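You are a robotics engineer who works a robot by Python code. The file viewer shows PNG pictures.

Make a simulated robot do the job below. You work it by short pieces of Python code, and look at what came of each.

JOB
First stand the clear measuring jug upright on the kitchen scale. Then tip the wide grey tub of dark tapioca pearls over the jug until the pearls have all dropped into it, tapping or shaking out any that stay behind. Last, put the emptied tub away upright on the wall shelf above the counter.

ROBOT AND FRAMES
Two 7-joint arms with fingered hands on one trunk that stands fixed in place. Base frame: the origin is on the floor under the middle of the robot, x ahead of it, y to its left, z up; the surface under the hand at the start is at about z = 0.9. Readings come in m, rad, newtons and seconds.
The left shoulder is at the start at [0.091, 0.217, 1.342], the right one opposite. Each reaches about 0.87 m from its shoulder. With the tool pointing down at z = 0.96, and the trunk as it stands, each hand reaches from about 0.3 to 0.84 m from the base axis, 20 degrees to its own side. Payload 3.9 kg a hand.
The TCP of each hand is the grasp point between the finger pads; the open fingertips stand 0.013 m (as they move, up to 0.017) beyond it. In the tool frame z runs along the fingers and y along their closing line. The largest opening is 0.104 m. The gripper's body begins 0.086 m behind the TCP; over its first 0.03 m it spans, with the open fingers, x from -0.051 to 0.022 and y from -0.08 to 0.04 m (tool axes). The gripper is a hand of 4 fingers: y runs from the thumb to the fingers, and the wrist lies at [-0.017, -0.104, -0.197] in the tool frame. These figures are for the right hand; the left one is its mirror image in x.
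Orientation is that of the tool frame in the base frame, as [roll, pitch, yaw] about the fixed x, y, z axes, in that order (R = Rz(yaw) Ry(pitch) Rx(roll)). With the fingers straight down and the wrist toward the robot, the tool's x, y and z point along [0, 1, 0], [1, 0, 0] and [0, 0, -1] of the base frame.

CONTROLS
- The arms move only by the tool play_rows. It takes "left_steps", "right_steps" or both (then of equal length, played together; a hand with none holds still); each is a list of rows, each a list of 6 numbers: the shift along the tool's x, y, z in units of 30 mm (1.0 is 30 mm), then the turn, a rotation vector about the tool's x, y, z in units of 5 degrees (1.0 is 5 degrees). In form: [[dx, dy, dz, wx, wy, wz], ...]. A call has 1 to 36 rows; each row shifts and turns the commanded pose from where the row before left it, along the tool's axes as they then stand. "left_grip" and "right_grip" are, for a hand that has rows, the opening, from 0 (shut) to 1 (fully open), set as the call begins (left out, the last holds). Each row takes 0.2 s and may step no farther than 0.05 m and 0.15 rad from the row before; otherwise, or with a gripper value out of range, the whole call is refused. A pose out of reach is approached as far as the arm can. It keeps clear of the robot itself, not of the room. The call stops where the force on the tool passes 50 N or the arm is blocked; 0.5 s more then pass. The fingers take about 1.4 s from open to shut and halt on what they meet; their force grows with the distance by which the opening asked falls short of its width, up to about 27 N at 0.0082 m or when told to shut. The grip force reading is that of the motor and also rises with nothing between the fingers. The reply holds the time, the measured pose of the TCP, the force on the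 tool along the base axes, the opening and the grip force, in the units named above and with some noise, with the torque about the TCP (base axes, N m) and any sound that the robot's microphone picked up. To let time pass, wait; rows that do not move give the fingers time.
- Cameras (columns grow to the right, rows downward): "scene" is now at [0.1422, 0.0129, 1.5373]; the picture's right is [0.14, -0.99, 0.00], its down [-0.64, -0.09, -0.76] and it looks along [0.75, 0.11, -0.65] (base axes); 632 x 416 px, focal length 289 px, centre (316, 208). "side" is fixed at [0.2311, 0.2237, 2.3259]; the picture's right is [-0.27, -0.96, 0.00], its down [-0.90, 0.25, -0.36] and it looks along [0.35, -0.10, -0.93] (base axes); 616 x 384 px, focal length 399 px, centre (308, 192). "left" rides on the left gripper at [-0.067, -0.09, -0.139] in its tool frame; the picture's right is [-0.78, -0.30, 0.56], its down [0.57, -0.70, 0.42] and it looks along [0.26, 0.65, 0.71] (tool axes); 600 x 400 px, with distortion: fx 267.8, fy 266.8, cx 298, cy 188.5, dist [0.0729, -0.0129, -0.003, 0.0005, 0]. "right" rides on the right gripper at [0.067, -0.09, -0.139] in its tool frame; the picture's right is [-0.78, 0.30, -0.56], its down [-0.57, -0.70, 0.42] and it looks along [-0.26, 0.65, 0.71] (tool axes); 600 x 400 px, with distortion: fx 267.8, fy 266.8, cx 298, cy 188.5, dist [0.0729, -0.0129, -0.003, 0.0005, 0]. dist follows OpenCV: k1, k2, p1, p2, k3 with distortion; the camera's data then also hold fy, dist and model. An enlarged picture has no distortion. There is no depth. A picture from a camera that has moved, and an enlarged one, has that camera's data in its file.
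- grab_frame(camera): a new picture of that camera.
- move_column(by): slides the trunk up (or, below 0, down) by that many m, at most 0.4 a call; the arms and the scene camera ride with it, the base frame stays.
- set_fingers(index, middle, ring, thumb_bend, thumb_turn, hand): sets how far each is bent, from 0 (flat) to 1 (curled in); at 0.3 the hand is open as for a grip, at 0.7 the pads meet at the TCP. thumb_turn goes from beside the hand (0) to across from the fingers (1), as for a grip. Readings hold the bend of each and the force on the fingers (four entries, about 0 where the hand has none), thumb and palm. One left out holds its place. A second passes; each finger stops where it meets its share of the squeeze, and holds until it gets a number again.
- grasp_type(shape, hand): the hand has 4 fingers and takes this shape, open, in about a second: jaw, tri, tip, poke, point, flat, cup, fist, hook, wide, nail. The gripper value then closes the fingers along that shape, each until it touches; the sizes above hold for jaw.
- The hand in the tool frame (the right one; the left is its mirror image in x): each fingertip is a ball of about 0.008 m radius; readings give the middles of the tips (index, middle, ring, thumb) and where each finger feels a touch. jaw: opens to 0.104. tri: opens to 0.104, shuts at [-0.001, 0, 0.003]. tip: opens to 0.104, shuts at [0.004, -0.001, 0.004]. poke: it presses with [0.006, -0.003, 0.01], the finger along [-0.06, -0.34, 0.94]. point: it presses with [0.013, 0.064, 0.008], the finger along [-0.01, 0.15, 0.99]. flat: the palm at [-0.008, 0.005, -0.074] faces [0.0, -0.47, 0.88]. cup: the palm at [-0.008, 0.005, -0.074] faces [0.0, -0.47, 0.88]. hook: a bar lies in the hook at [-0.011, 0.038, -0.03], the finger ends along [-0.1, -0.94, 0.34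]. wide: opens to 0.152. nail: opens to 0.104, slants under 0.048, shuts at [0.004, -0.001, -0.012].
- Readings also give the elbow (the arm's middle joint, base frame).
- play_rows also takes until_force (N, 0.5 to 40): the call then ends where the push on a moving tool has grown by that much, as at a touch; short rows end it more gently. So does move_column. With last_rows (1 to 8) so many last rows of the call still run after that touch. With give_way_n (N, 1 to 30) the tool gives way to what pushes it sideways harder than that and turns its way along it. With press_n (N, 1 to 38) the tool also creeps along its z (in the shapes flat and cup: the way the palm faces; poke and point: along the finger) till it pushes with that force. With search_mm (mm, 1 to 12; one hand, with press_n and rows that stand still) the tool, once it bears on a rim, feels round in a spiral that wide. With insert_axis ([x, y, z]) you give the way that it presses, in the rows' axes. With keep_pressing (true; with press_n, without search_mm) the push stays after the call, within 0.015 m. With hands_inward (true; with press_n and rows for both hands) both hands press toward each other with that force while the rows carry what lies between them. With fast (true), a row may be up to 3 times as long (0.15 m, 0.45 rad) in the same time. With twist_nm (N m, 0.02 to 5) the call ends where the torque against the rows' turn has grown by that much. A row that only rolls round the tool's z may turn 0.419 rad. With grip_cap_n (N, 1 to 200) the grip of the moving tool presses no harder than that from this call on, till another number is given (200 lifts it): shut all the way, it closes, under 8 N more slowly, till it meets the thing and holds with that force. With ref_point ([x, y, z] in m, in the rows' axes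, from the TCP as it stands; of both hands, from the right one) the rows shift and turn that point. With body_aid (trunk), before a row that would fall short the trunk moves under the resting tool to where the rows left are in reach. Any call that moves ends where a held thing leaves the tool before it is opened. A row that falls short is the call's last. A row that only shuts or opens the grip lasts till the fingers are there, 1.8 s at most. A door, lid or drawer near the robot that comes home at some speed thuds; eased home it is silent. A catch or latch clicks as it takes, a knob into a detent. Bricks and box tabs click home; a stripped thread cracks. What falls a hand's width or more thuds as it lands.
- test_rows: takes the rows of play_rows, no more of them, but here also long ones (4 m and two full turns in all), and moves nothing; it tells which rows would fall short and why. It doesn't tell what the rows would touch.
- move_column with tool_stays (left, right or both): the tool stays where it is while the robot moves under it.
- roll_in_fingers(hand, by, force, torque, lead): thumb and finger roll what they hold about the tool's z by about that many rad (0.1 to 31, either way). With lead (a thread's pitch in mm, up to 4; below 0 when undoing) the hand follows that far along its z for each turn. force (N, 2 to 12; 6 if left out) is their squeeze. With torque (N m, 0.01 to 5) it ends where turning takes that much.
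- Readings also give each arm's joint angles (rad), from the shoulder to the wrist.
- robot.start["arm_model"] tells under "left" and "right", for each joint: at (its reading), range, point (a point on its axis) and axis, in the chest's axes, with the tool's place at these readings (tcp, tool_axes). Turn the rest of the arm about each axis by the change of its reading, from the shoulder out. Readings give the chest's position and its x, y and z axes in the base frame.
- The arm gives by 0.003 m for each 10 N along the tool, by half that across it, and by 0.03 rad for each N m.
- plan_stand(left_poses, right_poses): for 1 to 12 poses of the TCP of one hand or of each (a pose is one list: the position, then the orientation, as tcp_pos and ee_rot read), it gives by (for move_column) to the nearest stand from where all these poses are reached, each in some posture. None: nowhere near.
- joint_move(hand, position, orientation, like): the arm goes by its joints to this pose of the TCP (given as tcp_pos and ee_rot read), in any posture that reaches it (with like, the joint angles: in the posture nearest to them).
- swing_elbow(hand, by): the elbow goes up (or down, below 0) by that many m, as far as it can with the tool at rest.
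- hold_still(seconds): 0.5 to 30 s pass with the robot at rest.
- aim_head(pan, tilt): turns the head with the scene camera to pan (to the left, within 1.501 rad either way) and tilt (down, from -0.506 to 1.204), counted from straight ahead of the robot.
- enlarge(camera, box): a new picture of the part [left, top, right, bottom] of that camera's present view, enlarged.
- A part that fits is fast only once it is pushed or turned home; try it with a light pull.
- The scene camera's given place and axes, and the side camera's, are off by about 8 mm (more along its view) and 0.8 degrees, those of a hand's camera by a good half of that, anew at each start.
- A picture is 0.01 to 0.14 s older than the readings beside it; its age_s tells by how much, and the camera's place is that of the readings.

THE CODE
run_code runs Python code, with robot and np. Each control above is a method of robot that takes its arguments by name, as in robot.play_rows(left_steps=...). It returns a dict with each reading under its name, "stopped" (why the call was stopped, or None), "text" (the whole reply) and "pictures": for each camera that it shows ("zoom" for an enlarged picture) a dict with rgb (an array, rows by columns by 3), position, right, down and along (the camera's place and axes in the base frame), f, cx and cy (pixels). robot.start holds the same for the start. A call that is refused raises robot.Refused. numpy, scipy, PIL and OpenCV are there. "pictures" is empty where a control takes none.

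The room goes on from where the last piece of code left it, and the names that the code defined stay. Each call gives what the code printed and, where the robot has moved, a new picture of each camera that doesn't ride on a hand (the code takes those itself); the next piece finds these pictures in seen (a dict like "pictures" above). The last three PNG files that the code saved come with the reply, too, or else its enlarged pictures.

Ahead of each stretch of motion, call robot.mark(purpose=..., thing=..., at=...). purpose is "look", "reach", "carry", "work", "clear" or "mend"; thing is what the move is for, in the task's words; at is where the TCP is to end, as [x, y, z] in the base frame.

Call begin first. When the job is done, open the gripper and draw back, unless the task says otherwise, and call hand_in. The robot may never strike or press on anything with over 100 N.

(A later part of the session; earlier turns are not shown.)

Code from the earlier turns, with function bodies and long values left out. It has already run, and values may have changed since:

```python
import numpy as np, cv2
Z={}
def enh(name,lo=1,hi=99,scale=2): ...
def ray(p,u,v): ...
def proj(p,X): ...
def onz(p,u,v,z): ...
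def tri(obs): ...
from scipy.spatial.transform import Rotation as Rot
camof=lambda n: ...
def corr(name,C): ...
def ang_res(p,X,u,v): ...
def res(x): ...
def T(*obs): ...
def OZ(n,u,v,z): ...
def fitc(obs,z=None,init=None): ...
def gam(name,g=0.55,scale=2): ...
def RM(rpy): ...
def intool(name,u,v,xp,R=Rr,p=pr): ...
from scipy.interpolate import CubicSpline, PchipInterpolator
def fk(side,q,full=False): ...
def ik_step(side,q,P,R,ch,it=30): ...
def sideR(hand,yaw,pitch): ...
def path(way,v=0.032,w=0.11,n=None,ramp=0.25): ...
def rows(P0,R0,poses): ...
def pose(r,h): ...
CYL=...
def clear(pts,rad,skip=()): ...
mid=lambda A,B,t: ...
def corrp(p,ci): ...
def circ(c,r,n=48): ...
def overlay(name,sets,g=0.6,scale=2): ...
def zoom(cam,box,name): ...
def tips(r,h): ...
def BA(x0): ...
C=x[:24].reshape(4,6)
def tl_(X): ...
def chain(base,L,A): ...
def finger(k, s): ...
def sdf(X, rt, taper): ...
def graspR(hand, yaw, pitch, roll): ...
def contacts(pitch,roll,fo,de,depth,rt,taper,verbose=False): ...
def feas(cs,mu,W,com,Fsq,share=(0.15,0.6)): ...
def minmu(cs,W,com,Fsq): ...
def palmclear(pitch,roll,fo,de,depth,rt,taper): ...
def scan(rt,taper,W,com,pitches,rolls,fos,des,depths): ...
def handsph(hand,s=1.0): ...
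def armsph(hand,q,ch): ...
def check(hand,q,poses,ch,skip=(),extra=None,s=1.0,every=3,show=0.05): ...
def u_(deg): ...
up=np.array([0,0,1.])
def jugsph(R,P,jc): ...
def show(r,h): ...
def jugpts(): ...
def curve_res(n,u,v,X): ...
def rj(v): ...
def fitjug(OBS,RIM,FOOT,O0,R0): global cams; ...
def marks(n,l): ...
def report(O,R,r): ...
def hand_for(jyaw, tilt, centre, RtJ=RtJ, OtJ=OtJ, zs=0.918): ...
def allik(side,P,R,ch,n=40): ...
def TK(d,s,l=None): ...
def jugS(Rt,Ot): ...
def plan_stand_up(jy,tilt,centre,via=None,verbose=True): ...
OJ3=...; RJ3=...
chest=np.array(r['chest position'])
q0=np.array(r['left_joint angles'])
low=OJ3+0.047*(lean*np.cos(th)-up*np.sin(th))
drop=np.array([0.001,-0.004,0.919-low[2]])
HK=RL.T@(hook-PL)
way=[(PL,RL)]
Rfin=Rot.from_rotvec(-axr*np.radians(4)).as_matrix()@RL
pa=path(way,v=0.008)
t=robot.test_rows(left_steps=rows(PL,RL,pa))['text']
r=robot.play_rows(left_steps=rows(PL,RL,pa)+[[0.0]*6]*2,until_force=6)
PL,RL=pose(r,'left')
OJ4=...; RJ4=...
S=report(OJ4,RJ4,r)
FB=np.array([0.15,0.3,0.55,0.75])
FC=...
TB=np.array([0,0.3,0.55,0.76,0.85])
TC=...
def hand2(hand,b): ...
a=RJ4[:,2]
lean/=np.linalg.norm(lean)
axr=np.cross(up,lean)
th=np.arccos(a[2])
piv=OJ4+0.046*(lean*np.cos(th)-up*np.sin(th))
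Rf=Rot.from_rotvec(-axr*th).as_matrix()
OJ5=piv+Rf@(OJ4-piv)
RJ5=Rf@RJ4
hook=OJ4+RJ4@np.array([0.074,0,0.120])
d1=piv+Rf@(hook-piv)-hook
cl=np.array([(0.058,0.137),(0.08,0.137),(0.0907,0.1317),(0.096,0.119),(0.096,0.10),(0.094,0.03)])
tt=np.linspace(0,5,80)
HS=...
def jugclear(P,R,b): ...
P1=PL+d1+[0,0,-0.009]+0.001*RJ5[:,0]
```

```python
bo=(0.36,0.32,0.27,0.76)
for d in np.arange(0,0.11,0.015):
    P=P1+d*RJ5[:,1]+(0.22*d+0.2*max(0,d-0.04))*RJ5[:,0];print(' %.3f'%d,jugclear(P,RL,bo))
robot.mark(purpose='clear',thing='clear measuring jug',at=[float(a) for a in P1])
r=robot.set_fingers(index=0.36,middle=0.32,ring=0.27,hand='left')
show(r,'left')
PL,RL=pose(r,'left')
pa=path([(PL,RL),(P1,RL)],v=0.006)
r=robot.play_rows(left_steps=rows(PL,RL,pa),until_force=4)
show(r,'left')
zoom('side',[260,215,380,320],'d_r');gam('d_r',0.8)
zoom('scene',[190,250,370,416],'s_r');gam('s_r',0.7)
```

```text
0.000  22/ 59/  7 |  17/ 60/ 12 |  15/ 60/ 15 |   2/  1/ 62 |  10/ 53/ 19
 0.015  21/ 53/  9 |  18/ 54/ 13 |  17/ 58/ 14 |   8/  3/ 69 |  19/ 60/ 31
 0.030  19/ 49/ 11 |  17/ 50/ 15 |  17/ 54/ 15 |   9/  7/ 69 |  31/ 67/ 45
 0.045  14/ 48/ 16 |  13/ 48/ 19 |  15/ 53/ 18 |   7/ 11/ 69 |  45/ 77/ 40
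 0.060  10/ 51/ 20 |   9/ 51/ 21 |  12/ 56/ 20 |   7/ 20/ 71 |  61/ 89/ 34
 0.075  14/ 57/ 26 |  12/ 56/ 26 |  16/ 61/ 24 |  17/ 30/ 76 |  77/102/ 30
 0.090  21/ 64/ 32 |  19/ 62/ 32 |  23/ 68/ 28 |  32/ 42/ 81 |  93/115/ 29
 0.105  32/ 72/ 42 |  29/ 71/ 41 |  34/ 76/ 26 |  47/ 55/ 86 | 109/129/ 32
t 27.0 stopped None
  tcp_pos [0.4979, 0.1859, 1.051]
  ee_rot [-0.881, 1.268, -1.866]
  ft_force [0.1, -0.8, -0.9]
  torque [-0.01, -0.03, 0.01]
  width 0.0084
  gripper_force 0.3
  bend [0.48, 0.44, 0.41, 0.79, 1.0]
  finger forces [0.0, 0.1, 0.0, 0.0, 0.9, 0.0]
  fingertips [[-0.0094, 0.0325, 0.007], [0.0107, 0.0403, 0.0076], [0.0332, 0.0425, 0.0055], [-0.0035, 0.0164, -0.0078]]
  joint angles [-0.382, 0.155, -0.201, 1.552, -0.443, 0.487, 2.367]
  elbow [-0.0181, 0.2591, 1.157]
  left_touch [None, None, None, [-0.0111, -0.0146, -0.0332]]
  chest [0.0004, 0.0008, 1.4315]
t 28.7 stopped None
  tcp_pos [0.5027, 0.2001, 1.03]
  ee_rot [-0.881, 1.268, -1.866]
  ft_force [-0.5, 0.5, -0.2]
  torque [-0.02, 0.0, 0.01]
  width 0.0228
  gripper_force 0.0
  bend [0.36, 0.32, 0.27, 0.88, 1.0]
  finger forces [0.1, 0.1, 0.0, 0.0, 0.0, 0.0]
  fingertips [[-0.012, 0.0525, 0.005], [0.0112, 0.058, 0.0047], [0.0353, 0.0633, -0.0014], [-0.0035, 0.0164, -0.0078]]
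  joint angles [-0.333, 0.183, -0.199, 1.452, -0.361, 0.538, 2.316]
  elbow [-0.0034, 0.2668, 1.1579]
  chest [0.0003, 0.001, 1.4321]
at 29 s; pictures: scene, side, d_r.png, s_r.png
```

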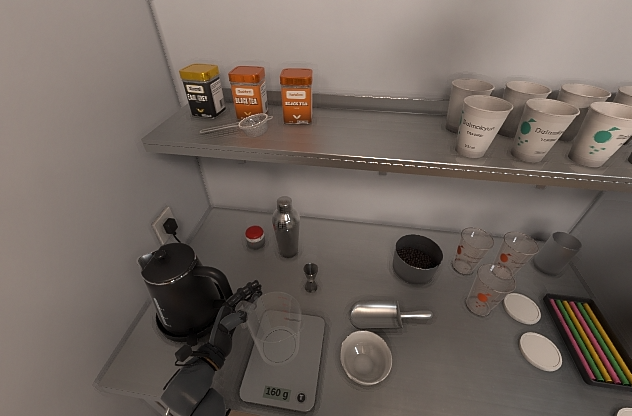

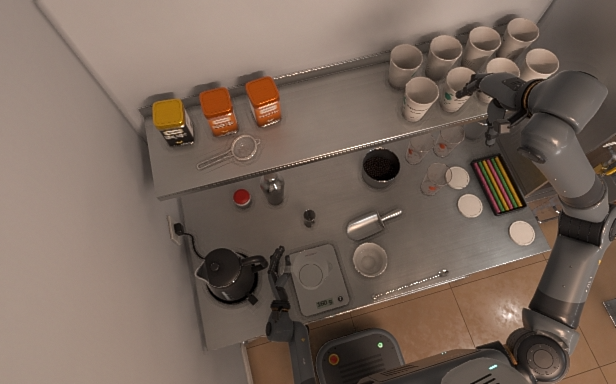

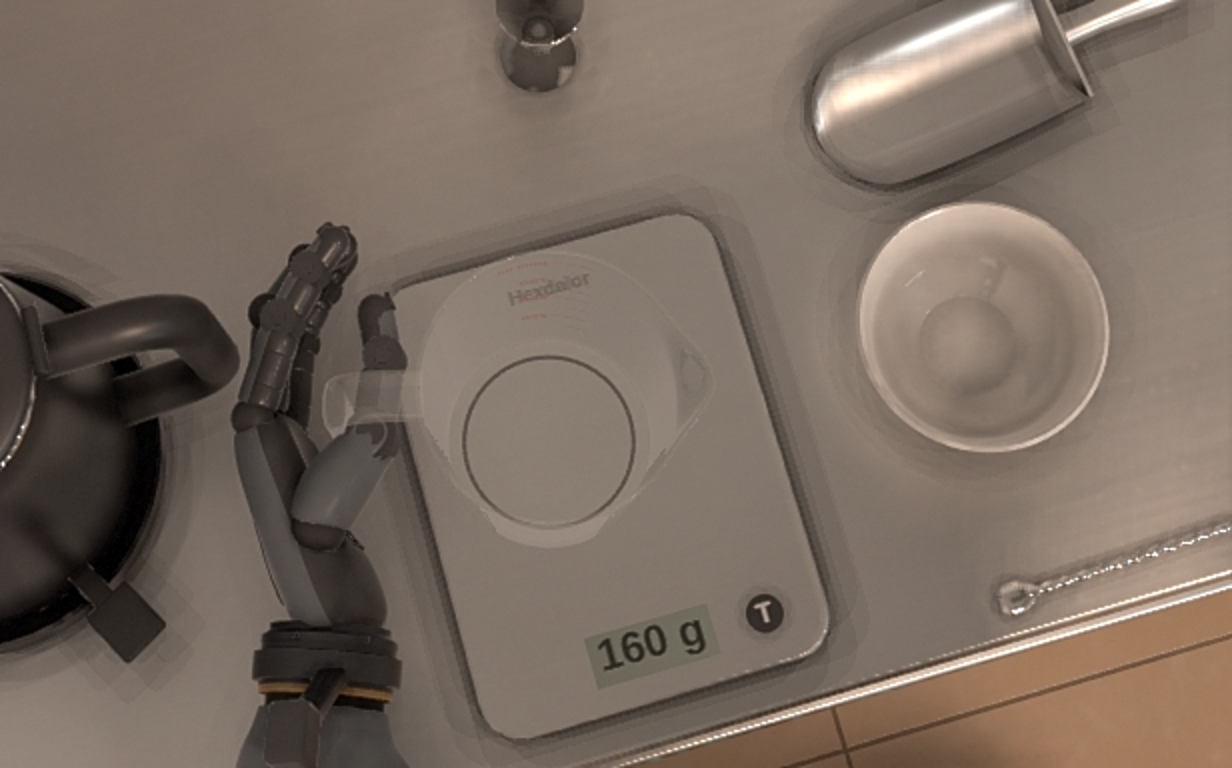

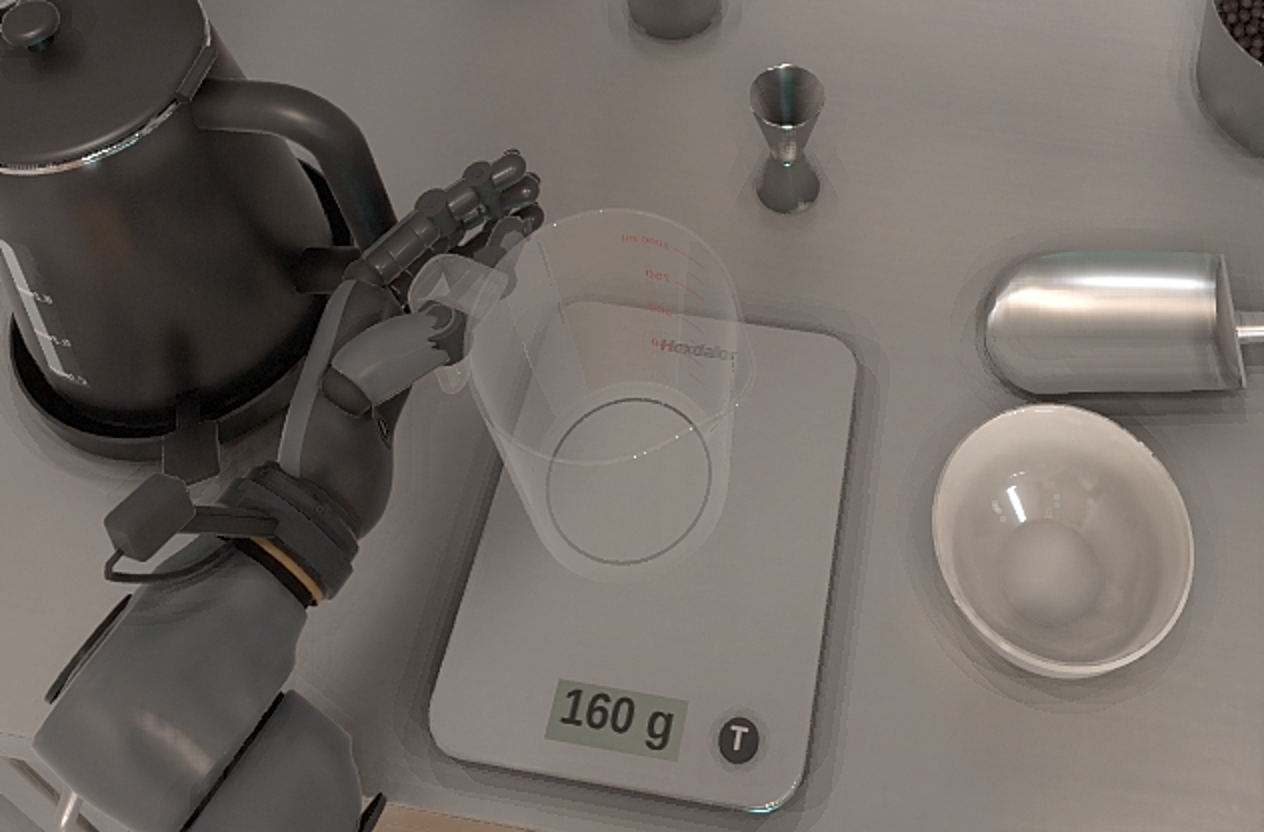

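```python
PL,RL=pose(r,'left');chest=np.array(r['chest position']);q0=np.array(r['left_joint angles'])
cams={n:corr(n,C) for n in Z}
print('ring',fitc({'d_r':[(548,356),(634,442),(548,526),(464,440),(608,380),(488,380)],'s_r':[(636,398),(711,474),(622,564),(548,488)]},init=0.92))
print('rim',fitc({'d_r':[(545,252),(420,385),(460,290),(470,492),(550,526),(610,505)],'s_r':[(612,209),(467,330),(520,443),(595,463),(660,449),(720,265)]},init=1.06))
print('handle bend',T(('d_r',335,398),('s_r',425,290)),'spout',T(('d_r',712,380),('s_r',752,380)))
TB=np.array([0,0.3,0.55,0.76,0.88]);TC[4]=[(-0.024,-0.091),(-0.022,-0.046),(-0.003,-0.023),(0.0164,-0.0078)]
bo=(0.36,0.32,0.27,0.88)
OJ5=np.array([0.4516,0.148,0.918]);RJ5=np.c_[u_(77),u_(167),up]
print((tips(r,'left')-OJ5)@RJ5)
for d in np.arange(0,0.11,0.015):
    P=PL+d*RJ5[:,1]+(0.0*d+0.3*max(0,d-0.05))*RJ5[:,0];print(' %.3f'%d,jugclear(P,RL,bo))
```

```text
ring (array([0.4554, 0.1523, 0.0409, 0.9165]), np.float64(0.00043372573774858036))
rim (array([0.4543, 0.1515, 0.0587, 1.0626]), np.float64(0.0021338849073227195))
handle bend (array([0.4795, 0.2459, 1.0301]), [0.0023, 0.0023]) spout (array([0.4376, 0.084 , 1.0668]), [0.0009, 0.0009])
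[[ 0.0988 -0.0779  0.1123]
 [ 0.0959 -0.081   0.0889]
 [ 0.0964 -0.0797  0.0635]
 [ 0.0798 -0.0437  0.1101]]
 0.000  22/ 58/  7 |  16/ 59/ 12 |  14/ 59/ 15 |   0/  8/ 59 |   9/ 52/ 19
 0.015  17/ 50/ 12 |  14/ 50/ 17 |  13/ 54/ 17 |   5/  8/ 58 |  15/ 56/ 33
 0.030  12/ 42/ 17 |  10/ 43/ 21 |  10/ 47/ 21 |   5/  9/ 61 |  26/ 60/ 47
 0.045   4/ 37/ 26 |   3/ 37/ 28 |   4/ 41/ 28 |   5/ 12/ 65 |  38/ 66/ 50
 0.060  -1/ 36/ 32 |  -2/ 36/ 34 |   0/ 41/ 32 |   5/ 18/ 69 |  53/ 76/ 45
 0.075  -2/ 40/ 37 |  -3/ 39/ 38 |   0/ 44/ 37 |  14/ 26/ 75 |  68/ 87/ 43
 0.090   3/ 45/ 45 |   0/ 44/ 45 |   5/ 49/ 42 |  27/ 36/ 82 |  84/100/ 43
 0.105  16/ 52/ 53 |  13/ 51/ 52 |  17/ 56/ 41 |  42/ 47/ 91 | 100/113/ 45
at 29 s; pictures: none, as the robot has not moved
```

```python
OJ5=np.array([0.4549,0.1519,0.918]);RJ5=np.c_[u_(76),u_(166),up]
H2=hand2('left',bo);H2a=np.concatenate(H2)
def mincl(P,R):
    W=H2a[:,:3]@R.T+P;X=(W-OJ5)@RJ5
    dh=(np.linalg.norm(X[:,None]-HS[None],axis=2).min(1)-0.004-H2a[:,3]).min()
    dw=(sdf(X-[0,0,0.1443],0.0597,0.065)[0]-H2a[:,3]).min()
    dk=min(clear(W,H2a[:,3]).values())
    return dh,dw,dk
ttip=tips(r,'left')[3]
for d in np.arange(0,0.11,0.012):
    best=[]
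    for yw in(0,5,10,15):
        Rz=Rot.from_euler('z',np.radians(yw)).as_matrix();o=[]
        for sx in np.arange(-0.004,0.035,0.002):
            P=ttip+Rz@(PL-ttip)+d*RJ5[:,1]+sx*RJ5[:,0]-0.004*up*min(1,d/0.03);c=mincl(P,Rz@RL);o.append((min(c[0],c[1],c[2]-0.004),sx))
        best.append('yaw%d: %.0f mm at %.3f'%(yw,max(o)[0]*1000,max(o)[1]))
    print('%.3f'%d,best)
```

```text
0.000 ['yaw0: 4 mm at 0.000', 'yaw5: 3 mm at 0.004', 'yaw10: 1 mm at 0.008', 'yaw15: 0 mm at 0.010']
0.012 ['yaw0: 6 mm at 0.002', 'yaw5: 5 mm at 0.004', 'yaw10: 4 mm at 0.006', 'yaw15: 3 mm at 0.010']
0.024 ['yaw0: 7 mm at 0.002', 'yaw5: 6 mm at 0.004', 'yaw10: 5 mm at 0.006', 'yaw15: 4 mm at 0.008']
0.036 ['yaw0: 5 mm at 0.004', 'yaw5: 5 mm at 0.004', 'yaw10: 5 mm at 0.004', 'yaw15: 5 mm at 0.004']
0.048 ['yaw0: 2 mm at 0.006', 'yaw5: 3 mm at 0.006', 'yaw10: 3 mm at 0.006', 'yaw15: 3 mm at 0.006']
0.060 ['yaw0: 4 mm at 0.032', 'yaw5: 4 mm at 0.030', 'yaw10: 4 mm at 0.012', 'yaw15: 4 mm at 0.010']
0.072 ['yaw0: 13 mm at 0.028', 'yaw5: 13 mm at 0.028', 'yaw10: 13 mm at 0.026', 'yaw15: 13 mm at 0.026']
0.084 ['yaw0: 17 mm at 0.034', 'yaw5: 20 mm at 0.032', 'yaw10: 21 mm at 0.030', 'yaw15: 22 mm at 0.028']
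0.096 ['yaw0: 20 mm at 0.032', 'yaw5: 23 mm at 0.032', 'yaw10: 25 mm at 0.030', 'yaw15: 28 mm at 0.030']
0.108 ['yaw0: 24 mm at 0.028', 'yaw5: 27 mm at 0.028', 'yaw10: 29 mm at 0.026', 'yaw15: 31 mm at 0.024']
at 29 s; pictures: none, as the robot has not moved
```

```python
TUB=np.array([0.7657,-0.2097,0.9838]);RT=0.0692;HT=0.0838
for n,l in {'r_tub':[(578,222),(485,224),(640,240),(700,295),(750,400)],'d_tub':[(553,254),(490,260),(650,282),(742,350)]}.items():
    for u,v in l:
        o,d=ray(cams[n],u/2-.25,v/2-.25);ts=np.linspace(0.5,1.6,4000);X=o+ts[:,None]*d;rho=np.hypot(*(X[:,:2]-TUB[:2]).T);i=np.where(rho<0.061)[0][-1];print('pearl top %.3f'%X[i,2],end=' ')
print()
BETA=np.radians(11)
def rimR(psi):
    w=u_(psi);u=u_(psi+90)
    return np.c_[u,np.cos(BETA)*w+np.sin(BETA)*up,np.sin(BETA)*w-np.cos(BETA)*up]
PSI=15;RG=rimR(PSI);GT=TUB-0.0818*u_(PSI)+0.0115*u_(PSI+90)+[0,0,-0.036]
# tub frame: X toward the lip, Z along the axis, origin at the rim's middle
RT0=np.c_[u_(PSI+90),u_(PSI+180),up];RtT=RG.T@RT0;OtT=RG.T@(TUB-GT)
JR=np.array([0.4549,0.1519,1.0626])
CYL['jug']=(0.4549,0.1519,0.06,1.063);CYL['spout']=(0.441,0.094,0.014,1.066);CYL['handle']=(0.475,0.232,0.02,1.058)
def tubR(uy,th): return Rot.from_rotvec(np.cross(up,u_(uy))*np.radians(th)).as_matrix()@np.c_[u_(uy),u_(uy+90),up]
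def hand_for_lip(lip,uy,th,RtT,OtT):
    Rt=tubR(uy,th);O=lip-RT*Rt[:,0];R=Rt@RtT.T;return O-R@OtT,R
def tubS(RtT,OtT):
    X=np.concatenate([circ((0,0,-HT*t-0.002*(t==0)+0.002*(t==1)),RT-0.002-0.005*t,24) for t in(0,.25,.5,.75,1)])
    return np.c_[X@RtT.T+OtT,np.full(len(X),0.002)]
def lipat(uy,th):
    back=np.interp(th,[45,60,90,120],[0.034,0.024,0.020,0.012]);h=np.interp(th,[45,60,75,90,120],[0.04,0.028,0.018,0.009,0.004])
    return JR-back*u_(uy)+h*up
PR,RR=pose(r,'right');qR=np.array(r['right_joint angles'])
PRE=GT+0.058*up+0.004*-u_(PSI)
pR1=path([(PR,RR),(np.array([0.585,-0.235,1.28]),mid(RR,RG,0.7)),(np.array([0.665,-0.225,1.07]),RG),(PRE,RG)],v=0.04)
q=check('right',qR,pR1,chest,s=2,every=6)
pR2=path([(PRE,RG),(GT,RG)],v=0.015)
qg=check('right',q,pR2,chest,s=2,skip=('tub',),every=20)
for uy in(160,175,190):
    print('=====',uy)
    A=hand_for_lip(lipat(uy,45),uy,45,RtT,OtT)
    pR3=path([(GT,RG),(GT+[-0.004,0,0.06],RG),(np.array([0.60,-0.11,1.12]),mid(RG,A[1],0.4)),A],v=0.035)
    pR4=[hand_for_lip(lipat(uy,t),uy,t,RtT,OtT) for t in np.arange(52,131,8)]
    q=check('right',qg,pR3,chest,s=2,skip=('tub',),extra=tubS(RtT,OtT),every=5)
    q=check('right',q,pR4,chest,s=2,skip=('tub',),extra=tubS(RtT,OtT),every=3)
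    print(robot.test_rows(right_steps=rows(PR,RR,pR1[3::4]+[pR2[-1]]+pR3[::-1][::2][::-1]+pR4))['text'].split('\n')[0])
```

```text
pearl top 0.936 pearl top 0.943 pearl top 0.935 pearl top 0.927 pearl top 0.921 pearl top 0.928 pearl top 0.935 pearl top 0.922 pearl top 0.931 
0 [ 0.553 -0.223  1.63 ] q [ 1.63  1.11 -0.54  1.64  1.37 -1.99  0.78] elb [ 0.3  -0.4   1.55] wr [ 0.45 -0.24  1.83] err 0.0000
6 [ 0.561 -0.232  1.465] q [ 1.09  1.42 -0.49  2.1   1.37 -1.51  0.84] elb [ 0.22 -0.47  1.48] wr [ 0.45 -0.26  1.65] err 0.0000
12 [ 0.596 -0.234  1.237] q [ 0.6   1.37 -0.7   2.16  0.83 -0.95  0.87] elb [ 0.19 -0.49  1.4 ] wr [ 0.47 -0.28  1.42] err 0.0000
18 [ 0.673 -0.223  1.037] q [ 0.57  0.9  -0.93  1.54  0.48 -0.58  0.76] elb [ 0.23 -0.42  1.28] wr [ 0.54 -0.28  1.21] err 0.0000
21 [ 0.68  -0.221  1.006] q [ 0.57  0.82 -0.95  1.43  0.45 -0.52  0.75] elb [ 0.24 -0.4   1.27] wr [ 0.55 -0.27  1.18] err 0.0000
{'tub': (0.007, 21)}
0 [ 0.68  -0.221  1.002] q [ 0.56  0.82 -0.95  1.41  0.44 -0.51  0.74] elb [ 0.24 -0.4   1.27] wr [ 0.55 -0.27  1.17] err 0.0000
5 [ 0.684 -0.22   0.948] q [ 0.56  0.69 -0.96  1.2   0.38 -0.39  0.73] elb [ 0.24 -0.37  1.24] wr [ 0.55 -0.27  1.12] err 0.0000
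{'scooph': (0.022, 5), 'counter': (0.024, 5)}
===== 160
0 [ 0.684 -0.22   0.952] q [ 0.56  0.7  -0.96  1.22  0.39 -0.4   0.73] elb [ 0.24 -0.37  1.25] wr [ 0.55 -0.27  1.13] err 0.0000
5 [ 0.656 -0.192  1.068] q [ 0.55  0.94 -0.92  1.7   0.39 -0.64  0.76] elb [ 0.23 -0.43  1.29] wr [ 0.52 -0.25  1.24] err 0.0000
10 [ 0.574 -0.067  1.12 ] q [ 0.56  0.92 -1.07  2.04  0.03 -0.77  0.59] elb [ 0.23 -0.42  1.28] wr [ 0.42 -0.14  1.27] err 0.0000
15 [0.525 0.031 1.118] q [ 0.66  0.78 -1.29  2.04 -0.17 -0.79  0.36] elb [ 0.25 -0.39  1.27] wr [ 0.37 -0.06  1.25] err 0.0000
17 [0.521 0.041 1.118] q [ 0.68  0.76 -1.32  2.04 -0.18 -0.79  0.33] elb [ 0.26 -0.38  1.27] wr [ 0.37 -0.05  1.25] err 0.0000
{'glassA': (0.048, 0), 'scooph': (0.024, 0), 'jug': (0.013, 17), 'counter': (0.004, 0), 'bracket': (0.02, 8)}
0 [0.515 0.043 1.12 ] q [ 0.63  0.73 -1.34  2.03 -0.36 -0.82  0.32] elb [ 0.25 -0.38  1.26] wr [ 0.35 -0.05  1.24] err 0.0000
3 [0.493 0.051 1.127] q [ 0.53  0.65 -1.42  1.91 -0.92 -0.92  0.35] elb [ 0.23 -0.36  1.23] wr [ 0.29 -0.02  1.19] err 0.0000
6 [0.467 0.06  1.133] q [ 0.52  0.57 -1.51  1.72 -1.37 -1.06  0.37] elb [ 0.22 -0.34  1.21] wr [ 0.26 -0.01  1.12] err 0.0000
9 [0.436 0.072 1.135] q [ 0.55  0.47 -1.6   1.49 -1.7  -1.23  0.33] elb [ 0.23 -0.31  1.2 ] wr [ 0.24 -0.01  1.05] err 0.0000
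{'jug': (0.004, 9), 'spout': (0.014, 9), 'handle': (0.03, 9)}
every row is in reach
===== 175
0 [ 0.684 -0.22   0.952] q [ 0.56  0.7  -0.96  1.22  0.39 -0.4   0.73] elb [ 0.24 -0.37  1.25] wr [ 0.55 -0.27  1.12] err 0.0000
5 [ 0.66  -0.2    1.058] q [ 0.55  0.93 -0.93  1.65  0.42 -0.6   0.74] elb [ 0.23 -0.43  1.29] wr [ 0.53 -0.26  1.23] err 0.0000
10 [ 0.587 -0.079  1.12 ] q [ 0.56  0.99 -1.05  2.    0.16 -0.59  0.52] elb [ 0.22 -0.44  1.3 ] wr [ 0.45 -0.17  1.27] err 0.0000
15 [0.552 0.026 1.119] q [ 0.73  0.86 -1.27  1.98  0.04 -0.5   0.24] elb [ 0.26 -0.4   1.3 ] wr [ 0.42 -0.09  1.25] err 0.0000
19 [0.548 0.062 1.118] q [ 0.82  0.81 -1.36  1.93  0.05 -0.46  0.14] elb [ 0.28 -0.38  1.3 ] wr [ 0.43 -0.07  1.25] err 0.0000
{'glassA': (0.048, 0), 'scooph': (0.024, 0), 'jug': (0.013, 19), 'counter': (0.004, 0), 'bracket': (0.019, 8)}
0 [0.541 0.062 1.12 ] q [ 0.7   0.77 -1.3   1.94 -0.15 -0.48  0.13] elb [ 0.26 -0.38  1.28] wr [ 0.4  -0.07  1.24] err 0.0000
3 [0.518 0.064 1.127] q [ 0.3   0.6  -1.08  1.84 -0.92 -0.35  0.13] elb [ 0.17 -0.36  1.2 ] wr [ 0.34 -0.06  1.19] err 0.0000
6 [0.49  0.067 1.133] q [ 0.13  0.53 -0.89  1.74 -2.24 -0.32  0.98] elb [ 0.13 -0.35  1.18] wr [ 0.31 -0.06  1.12] err 0.0000
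9 [0.457 0.07  1.135] q [ 0.23  0.54 -1.05  1.56 -2.48 -0.74  0.92] elb [ 0.15 -0.34  1.18] wr [ 0.29 -0.06  1.05] err 0.0000
{'bowl': (0.033, 9), 'jug': (0.004, 9), 'spout': (0.017, 9), 'handle': (0.03, 9)}
every row is in reach
===== 190
0 [ 0.684 -0.22   0.951] q [ 0.56  0.7  -0.96  1.22  0.39 -0.4   0.73] elb [ 0.24 -0.37  1.25] wr [ 0.55 -0.27  1.12] err 0.0000
5 [ 0.669 -0.211  1.042] q [ 0.56  0.91 -0.93  1.58  0.45 -0.57  0.74] elb [ 0.23 -0.42  1.28] wr [ 0.54 -0.27  1.21] err 0.0000
10 [ 0.599 -0.107  1.12 ] q [ 0.57  1.06 -1.03  1.97  0.31 -0.47  0.5 ] elb [ 0.22 -0.45  1.31] wr [ 0.46 -0.21  1.27] err 0.0000
15 [ 0.575 -0.005  1.12 ] q [ 0.78  0.97 -1.28  1.93  0.27 -0.29  0.19] elb [ 0.26 -0.42  1.32] wr [ 0.46 -0.14  1.25] err 0.0000
20 [0.568 0.081 1.118] q [ 1.06  0.82 -1.54  1.79  0.32 -0.14 -0.01] elb [ 0.32 -0.37  1.35] wr [ 0.48 -0.08  1.25] err 0.0000
22 [0.568 0.089 1.118] q [ 1.09  0.8  -1.56  1.78  0.33 -0.12 -0.02] elb [ 0.33 -0.36  1.36] wr [ 0.48 -0.07  1.25] err 0.0000
{'glassA': (0.048, 0), 'scooph': (0.023, 0), 'jug': (0.013, 22), 'handle': (0.043, 22), 'counter': (0.003, 0), 'bracket': (0.019, 9)}
0 [0.561 0.088 1.12 ] q [ 0.91  0.79 -1.42  1.81  0.16 -0.17 -0.1 ] elb [ 0.3  -0.37  1.32] wr [ 0.46 -0.07  1.24] err 0.0000
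3 [0.539 0.084 1.127] q [ 0.37  0.61 -1.05  1.78 -0.38 -0.05 -0.39] elb [ 0.19 -0.36  1.2 ] wr [ 0.4  -0.08  1.19] err 0.0000
6 [0.511 0.079 1.133] q [-0.03  0.29 -0.76  1.66 -0.64  0.37 -0.87] elb [ 0.08 -0.29  1.15] wr [ 0.36 -0.09  1.12] err 0.0000
9 [0.479 0.073 1.135] q [-0.13  0.12 -0.64  1.45 -0.62  0.83 -1.37] elb [ 0.05 -0.24  1.14] wr [ 0.35 -0.09  1.05] err 0.0000
{'bowl': (0.032, 9), 'jug': (0.004, 9), 'spout': (0.017, 9), 'handle': (0.032, 6)}
every row is in reach
at 29 s; pictures: scene, side
```

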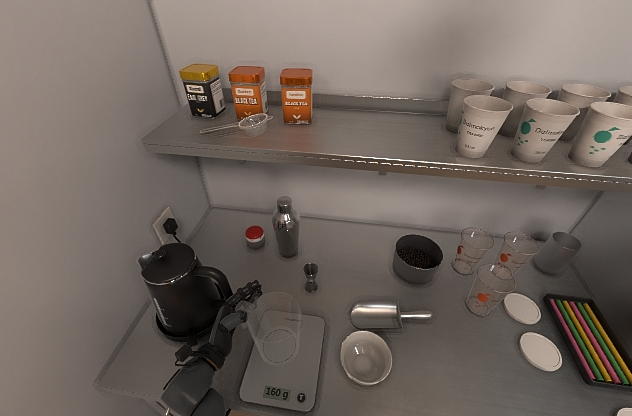

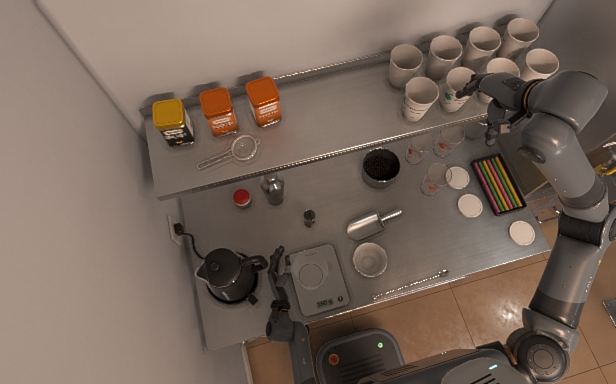

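```python
def camL(P,R):
    B=R@np.array([[-0.78,-0.30,0.56],[0.57,-0.70,0.42],[0.26,0.65,0.71]]).T
    return {'position':P+R@np.array([-0.067,-0.09,-0.139]),'right':B[:,0],'down':B[:,1],'along':B[:,2],'f':267.8,'cx':298,'cy':188.5}
def wd(d,sx,yw,dz=-0.003):
    Rz=Rot.from_euler('z',np.radians(yw)).as_matrix();return ttip+Rz@(PL-ttip)+d*RJ5[:,1]+sx*RJ5[:,0]+dz*up,Rz@RL
w1=[(PL,RL),wd(0.024,0.002,1),wd(0.047,0.006,3),wd(0.06,0.0135,4),wd(0.073,0.025,4),wd(0.09,0.031,3)]
pts_=np.array([JR,JR+0.06*u_(160),JR+[0.04,-0.015,0.1],[0.455,0.152,0.93]])
for P_,yw,pt,rl in[((0.365,0.275,1.10),-10,15,0),((0.365,0.275,1.12),-5,30,20),((0.36,0.28,1.12),-5,30,35),((0.37,0.28,1.13),0,35,45)]:
    P_=np.array(P_);R_=graspR('left',-54+yw,pt,-rl)
    print(P_,yw,pt,rl,'turn %.0f'%np.degrees(Rot.from_matrix(RL.T@R_).magnitude()),proj(camL(P_,R_),pts_).round(0).tolist())
    pp=path(w1+[(P_,R_)],v=0.02)
    check('left',q0,pp[-6:],chest,s=1,every=30)
    print(robot.test_rows(left_steps=rows(PL,RL,pp))['text'].split('\n')[0])
```

```text
[0.365 0.275 1.1  ] -10 15 0 turn 31 [[368.0, 258.0], [363.0, 293.0], [438.0, 188.0], [297.0, 312.0]]
0 [0.397 0.265 1.039] q [-0.63  0.32 -0.13  1.64 -0.37  0.66  2.33] elb [-0.09  0.3   1.2 ] wr [0.2  0.37 1.02] err 0.0000
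5 [0.365 0.275 1.1  ] q [-0.84  0.62 -0.04  1.98 -0.52  0.48  2.32] elb [-0.13  0.37  1.27] wr [0.19 0.4  1.13] err 0.0000
{'kettleh': (0.046, 0), 'klever': (0.04, 0), 'handle': (0.036, 0)}
every row is in reach
[0.365 0.275 1.12 ] -5 30 20 turn 53 [[404.0, 277.0], [400.0, 312.0], [445.0, 182.0], [360.0, 365.0]]
0 [0.373 0.272 1.071] q [-0.79  0.3  -0.05  1.86 -0.52  0.55  2.15] elb [-0.13  0.29  1.22] wr [0.17 0.37 1.08] err 0.0000
5 [0.365 0.275 1.12 ] q [-0.93  0.35  0.01  2.13 -0.73  0.37  1.98] elb [-0.16  0.29  1.26] wr [0.16 0.36 1.16] err 0.0000
{}
every row is in reach
[0.36 0.28 1.12] -5 30 35 turn 63 [[418.0, 287.0], [420.0, 316.0], [435.0, 188.0], [393.0, 404.0]]
0 [0.365 0.278 1.081] q [-0.81  0.21  0.    1.86 -0.55  0.65  1.95] elb [-0.13  0.26  1.22] wr [0.16 0.37 1.08] err 0.0000
5 [0.36 0.28 1.12] q [-0.89  0.12  0.06  2.04 -0.71  0.62  1.66] elb [-0.15  0.24  1.23] wr [0.15 0.36 1.13] err 0.0000
{}
every row is in reach
[0.37 0.28 1.13] 0 35 45 turn 74 [[458.0, 307.0], [459.0, 339.0], [458.0, 193.0], [458.0, 461.0]]
0 [0.372 0.279 1.095] q [-0.83  0.08  0.03  1.93 -0.62  0.61  1.76] elb [-0.13  0.23  1.22] wr [0.16 0.35 1.09] err 0.0000
5 [0.37 0.28 1.13] q [-0.89 -0.08  0.05  2.07 -0.74  0.63  1.4 ] elb [-0.14  0.18  1.22] wr [0.15 0.33 1.13] err 0.0000
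{}
every row is in reach
at 29 s; pictures: scene, side
```

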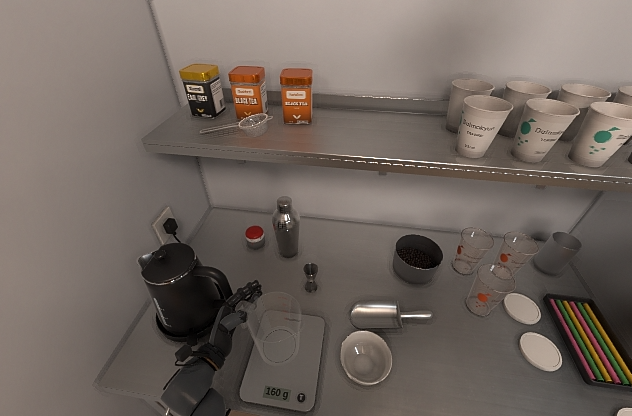

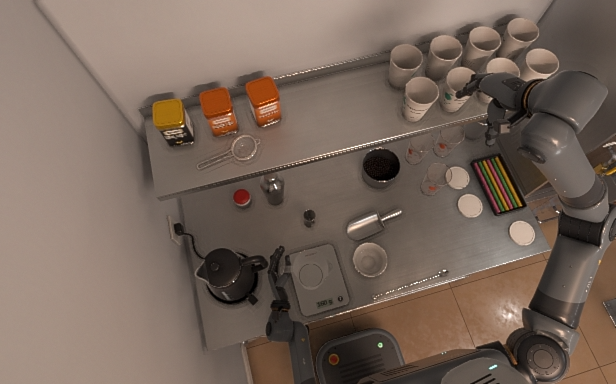

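```python
def tpath(way,ns):
    """way points reached after the given numbers of rows each; smooth, starting and ending at rest"""
    s=np.r_[0,np.cumsum(ns)].astype(float);Ps=np.array([a for a,b in way]);Rs=Rot.from_matrix([b for a,b in way])
    Y=np.c_[Ps,(Rs[0].inv()*Rs).as_rotvec()]
    cs=PchipInterpolator(np.r_[-1,s,s[-1]+1],np.r_[Y[:1],Y,Y[-1:]]);V=cs(np.arange(1,s[-1]+.5))
    return list(zip(V[:,:3],(Rs[0]*Rot.from_rotvec(V[:,3:])).as_matrix()))
PK=(np.array([0.368,0.285,1.09]),sideR('left',-61,11))
pp=tpath(w1+[PK],[3,3,2,2,1,6])
print([np.round(np.array(mincl(*p))*1000).tolist() for p in pp])
t=robot.test_rows(left_steps=rows(PL,RL,pp))['text'];print(t);assert t.startswith('every')
robot.mark(purpose='clear',thing='clear measuring jug',at=[float(a) for a in PK[0]])
r=robot.play_rows(left_steps=rows(PL,RL,pp))
show(r,'left')
zoom('side',[260,215,380,320],'d_s');gam('d_s',0.8)
zoom('scene',[190,250,370,416],'s_s');gam('s_s',0.7)
zoom('left',[240,130,520,380],'l_s');gam('l_s',0.7)
```

```text
[[9.0, 4.0, -20.0], [9.0, 5.0, -19.0], [8.0, 6.0, -20.0], [6.0, 8.0, -22.0], [5.0, 11.0, -24.0], [3.0, 15.0, -21.0], [2.0, 19.0, -14.0], [3.0, 25.0, -7.0], [6.0, 32.0, 0.0], [12.0, 40.0, 9.0], [19.0, 52.0, 18.0], [29.0, 62.0, 28.0], [41.0, 72.0, 40.0], [53.0, 80.0, 51.0], [66.0, 87.0, 52.0], [76.0, 94.0, 53.0], [80.0, 97.0, 53.0]]
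every row is in reach
left fingertips at the last pose, as now bent (base frame): [[0.417, 0.304, 1.101], [0.42, 0.311, 1.078], [0.421, 0.322, 1.056], [0.379, 0.299, 1.095]]
t 32.6 stopped None
  tcp_pos [0.3689, 0.2846, 1.0893]
  ee_rot [-3.141, 1.38, 2.077]
  ft_force [-0.6, -0.7, -0.7]
  torque [-0.02, 0.01, 0.0]
  width 0.0229
  gripper_force 0.1
  bend [0.36, 0.32, 0.27, 0.88, 1.0]
  finger forces [0.1, 0.0, 0.0, 0.0, 0.0, 0.0]
  fingertips [[-0.0115, 0.0514, 0.0044], [0.0113, 0.0571, 0.0044], [0.0353, 0.0633, -0.0014], [-0.0035, 0.0164, -0.0078]]
  joint angles [-0.812, 0.559, -0.058, 1.922, -0.428, 0.522, 2.238]
  elbow [-0.1294, 0.3558, 1.2543]
  chest [0.0002, 0.0, 1.4306]
at 33 s; pictures: scene, side, d_s.png, s_s.png, l_s.png
```

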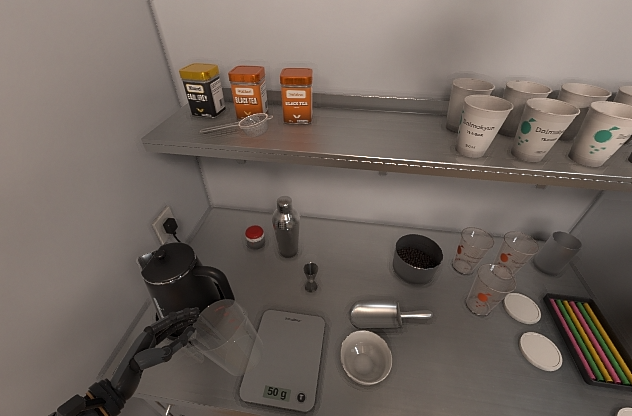

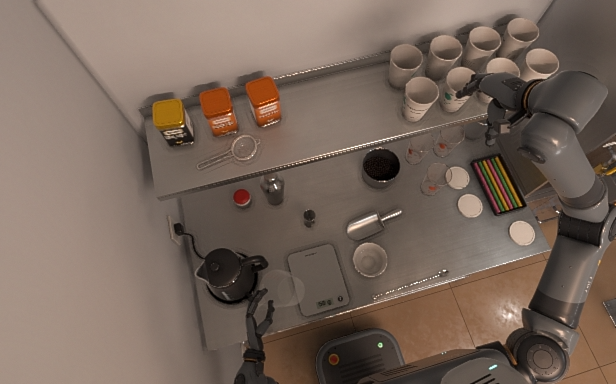

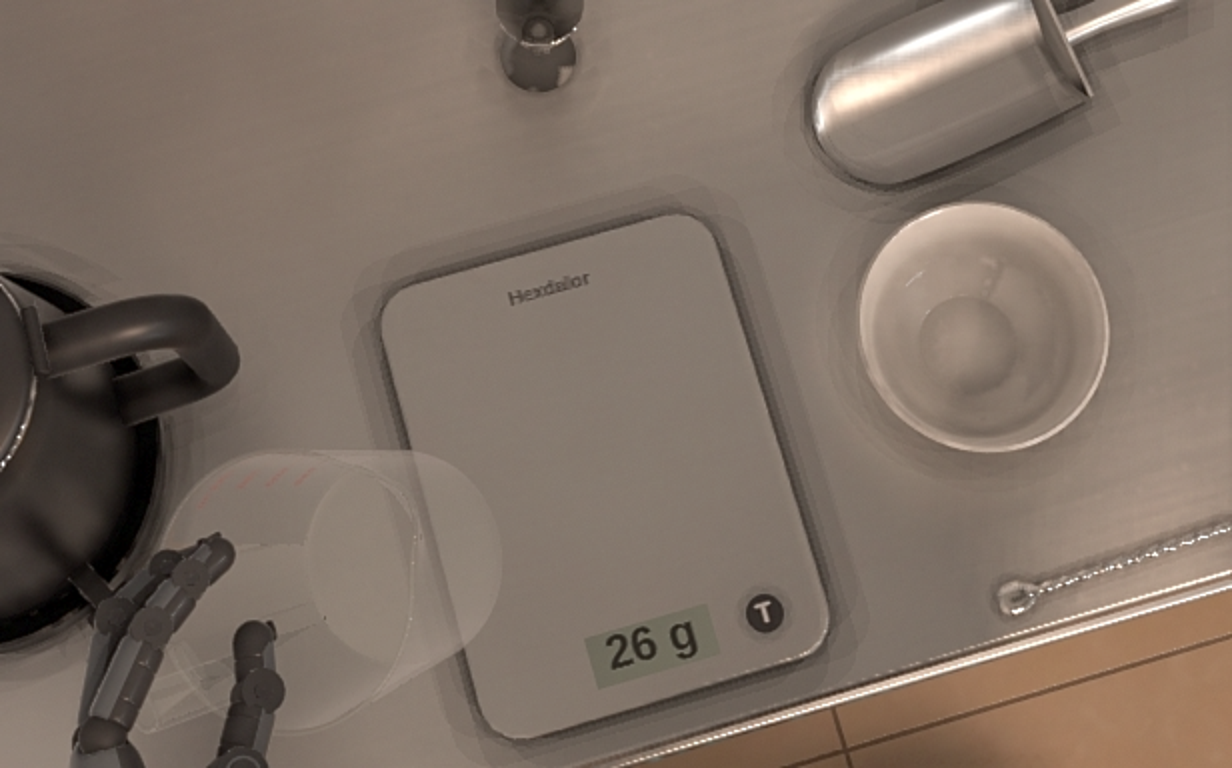

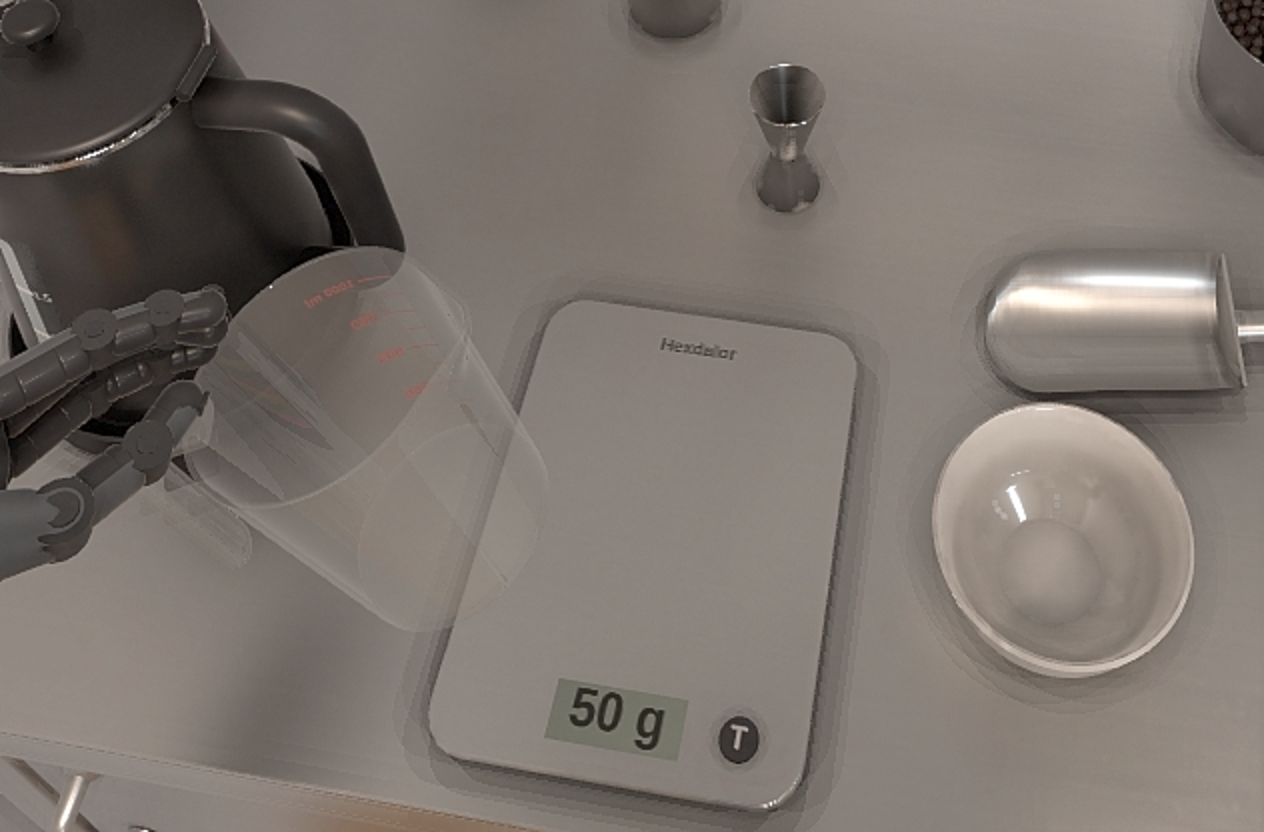

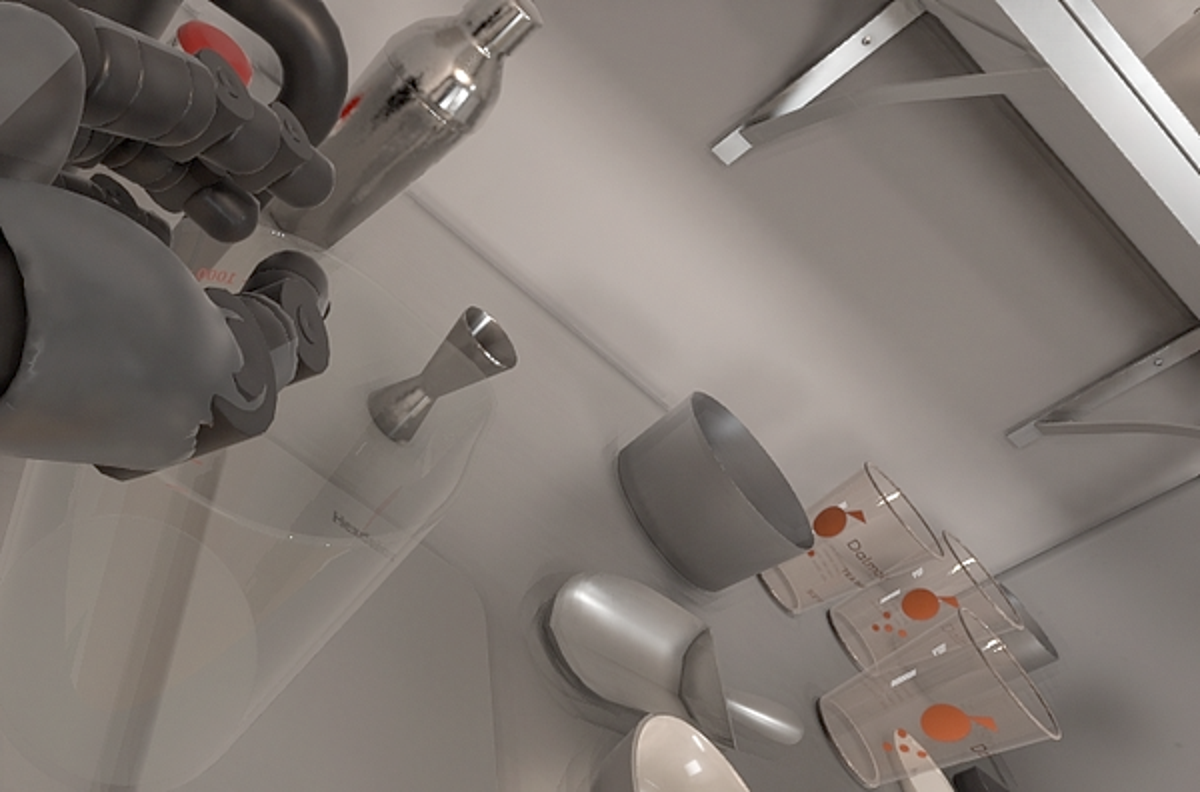

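```python
r=robot.hold_still(seconds=1.0)
show(r,'left');print(r['left_mean force']);print(r['text'][-300:])
zoom('side',[225,245,355,345],'d_t');gam('d_t',0.7)
zoom('scene',[140,266,340,416],'s_t');gam('s_t',0.6)
g=robot.grab_frame(camera='left');Z['l_t']=g['pictures']['left'];gam('l_t',0.6)
```

```text
t 34.0 stopped None
  tcp_pos [0.3682, 0.2844, 1.0897]
  ee_rot [-3.141, 1.378, 2.077]
  ft_force [0.5, 0.2, 0.1]
  torque [-0.02, 0.02, -0.02]
  width 0.0225
  gripper_force 0.0
  bend [0.36, 0.32, 0.27, 0.88, 1.0]
  finger forces [0.0, 0.1, 0.1, 0.1, 0.0, 0.1]
  fingertips [[-0.0115, 0.0514, 0.0044], [0.0113, 0.0571, 0.0044], [0.0353, 0.0633, -0.0014], [-0.0035, 0.0164, -0.0078]]
  joint angles [-0.812, 0.56, -0.058, 1.925, -0.428, 0.52, 2.239]
  elbow [-0.1278, 0.3544, 1.2542]
  chest [0.0001, 0.0, 1.4306]
[0.1, 0.07, -0.18]
15]]
right_joint angles: [1.635, 1.086, -0.525, 1.618, 1.346, -2.009, 0.771]
right_elbow: [0.3024, -0.3898, 1.5474]
trunk travel left (down, up): [-0.885, 0.055]
chest position: [0.0001, 0.0, 1.4306]
chest axes: [[1.0, 0.0, -0.0001], [0.0, 1.0, 0.0], [0.0001, 0.0, 1.0]]
head pan, tilt: [0.14, 0.705]
at 34 s; pictures: scene, side, d_t.png, s_t.png, l_t.png
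```

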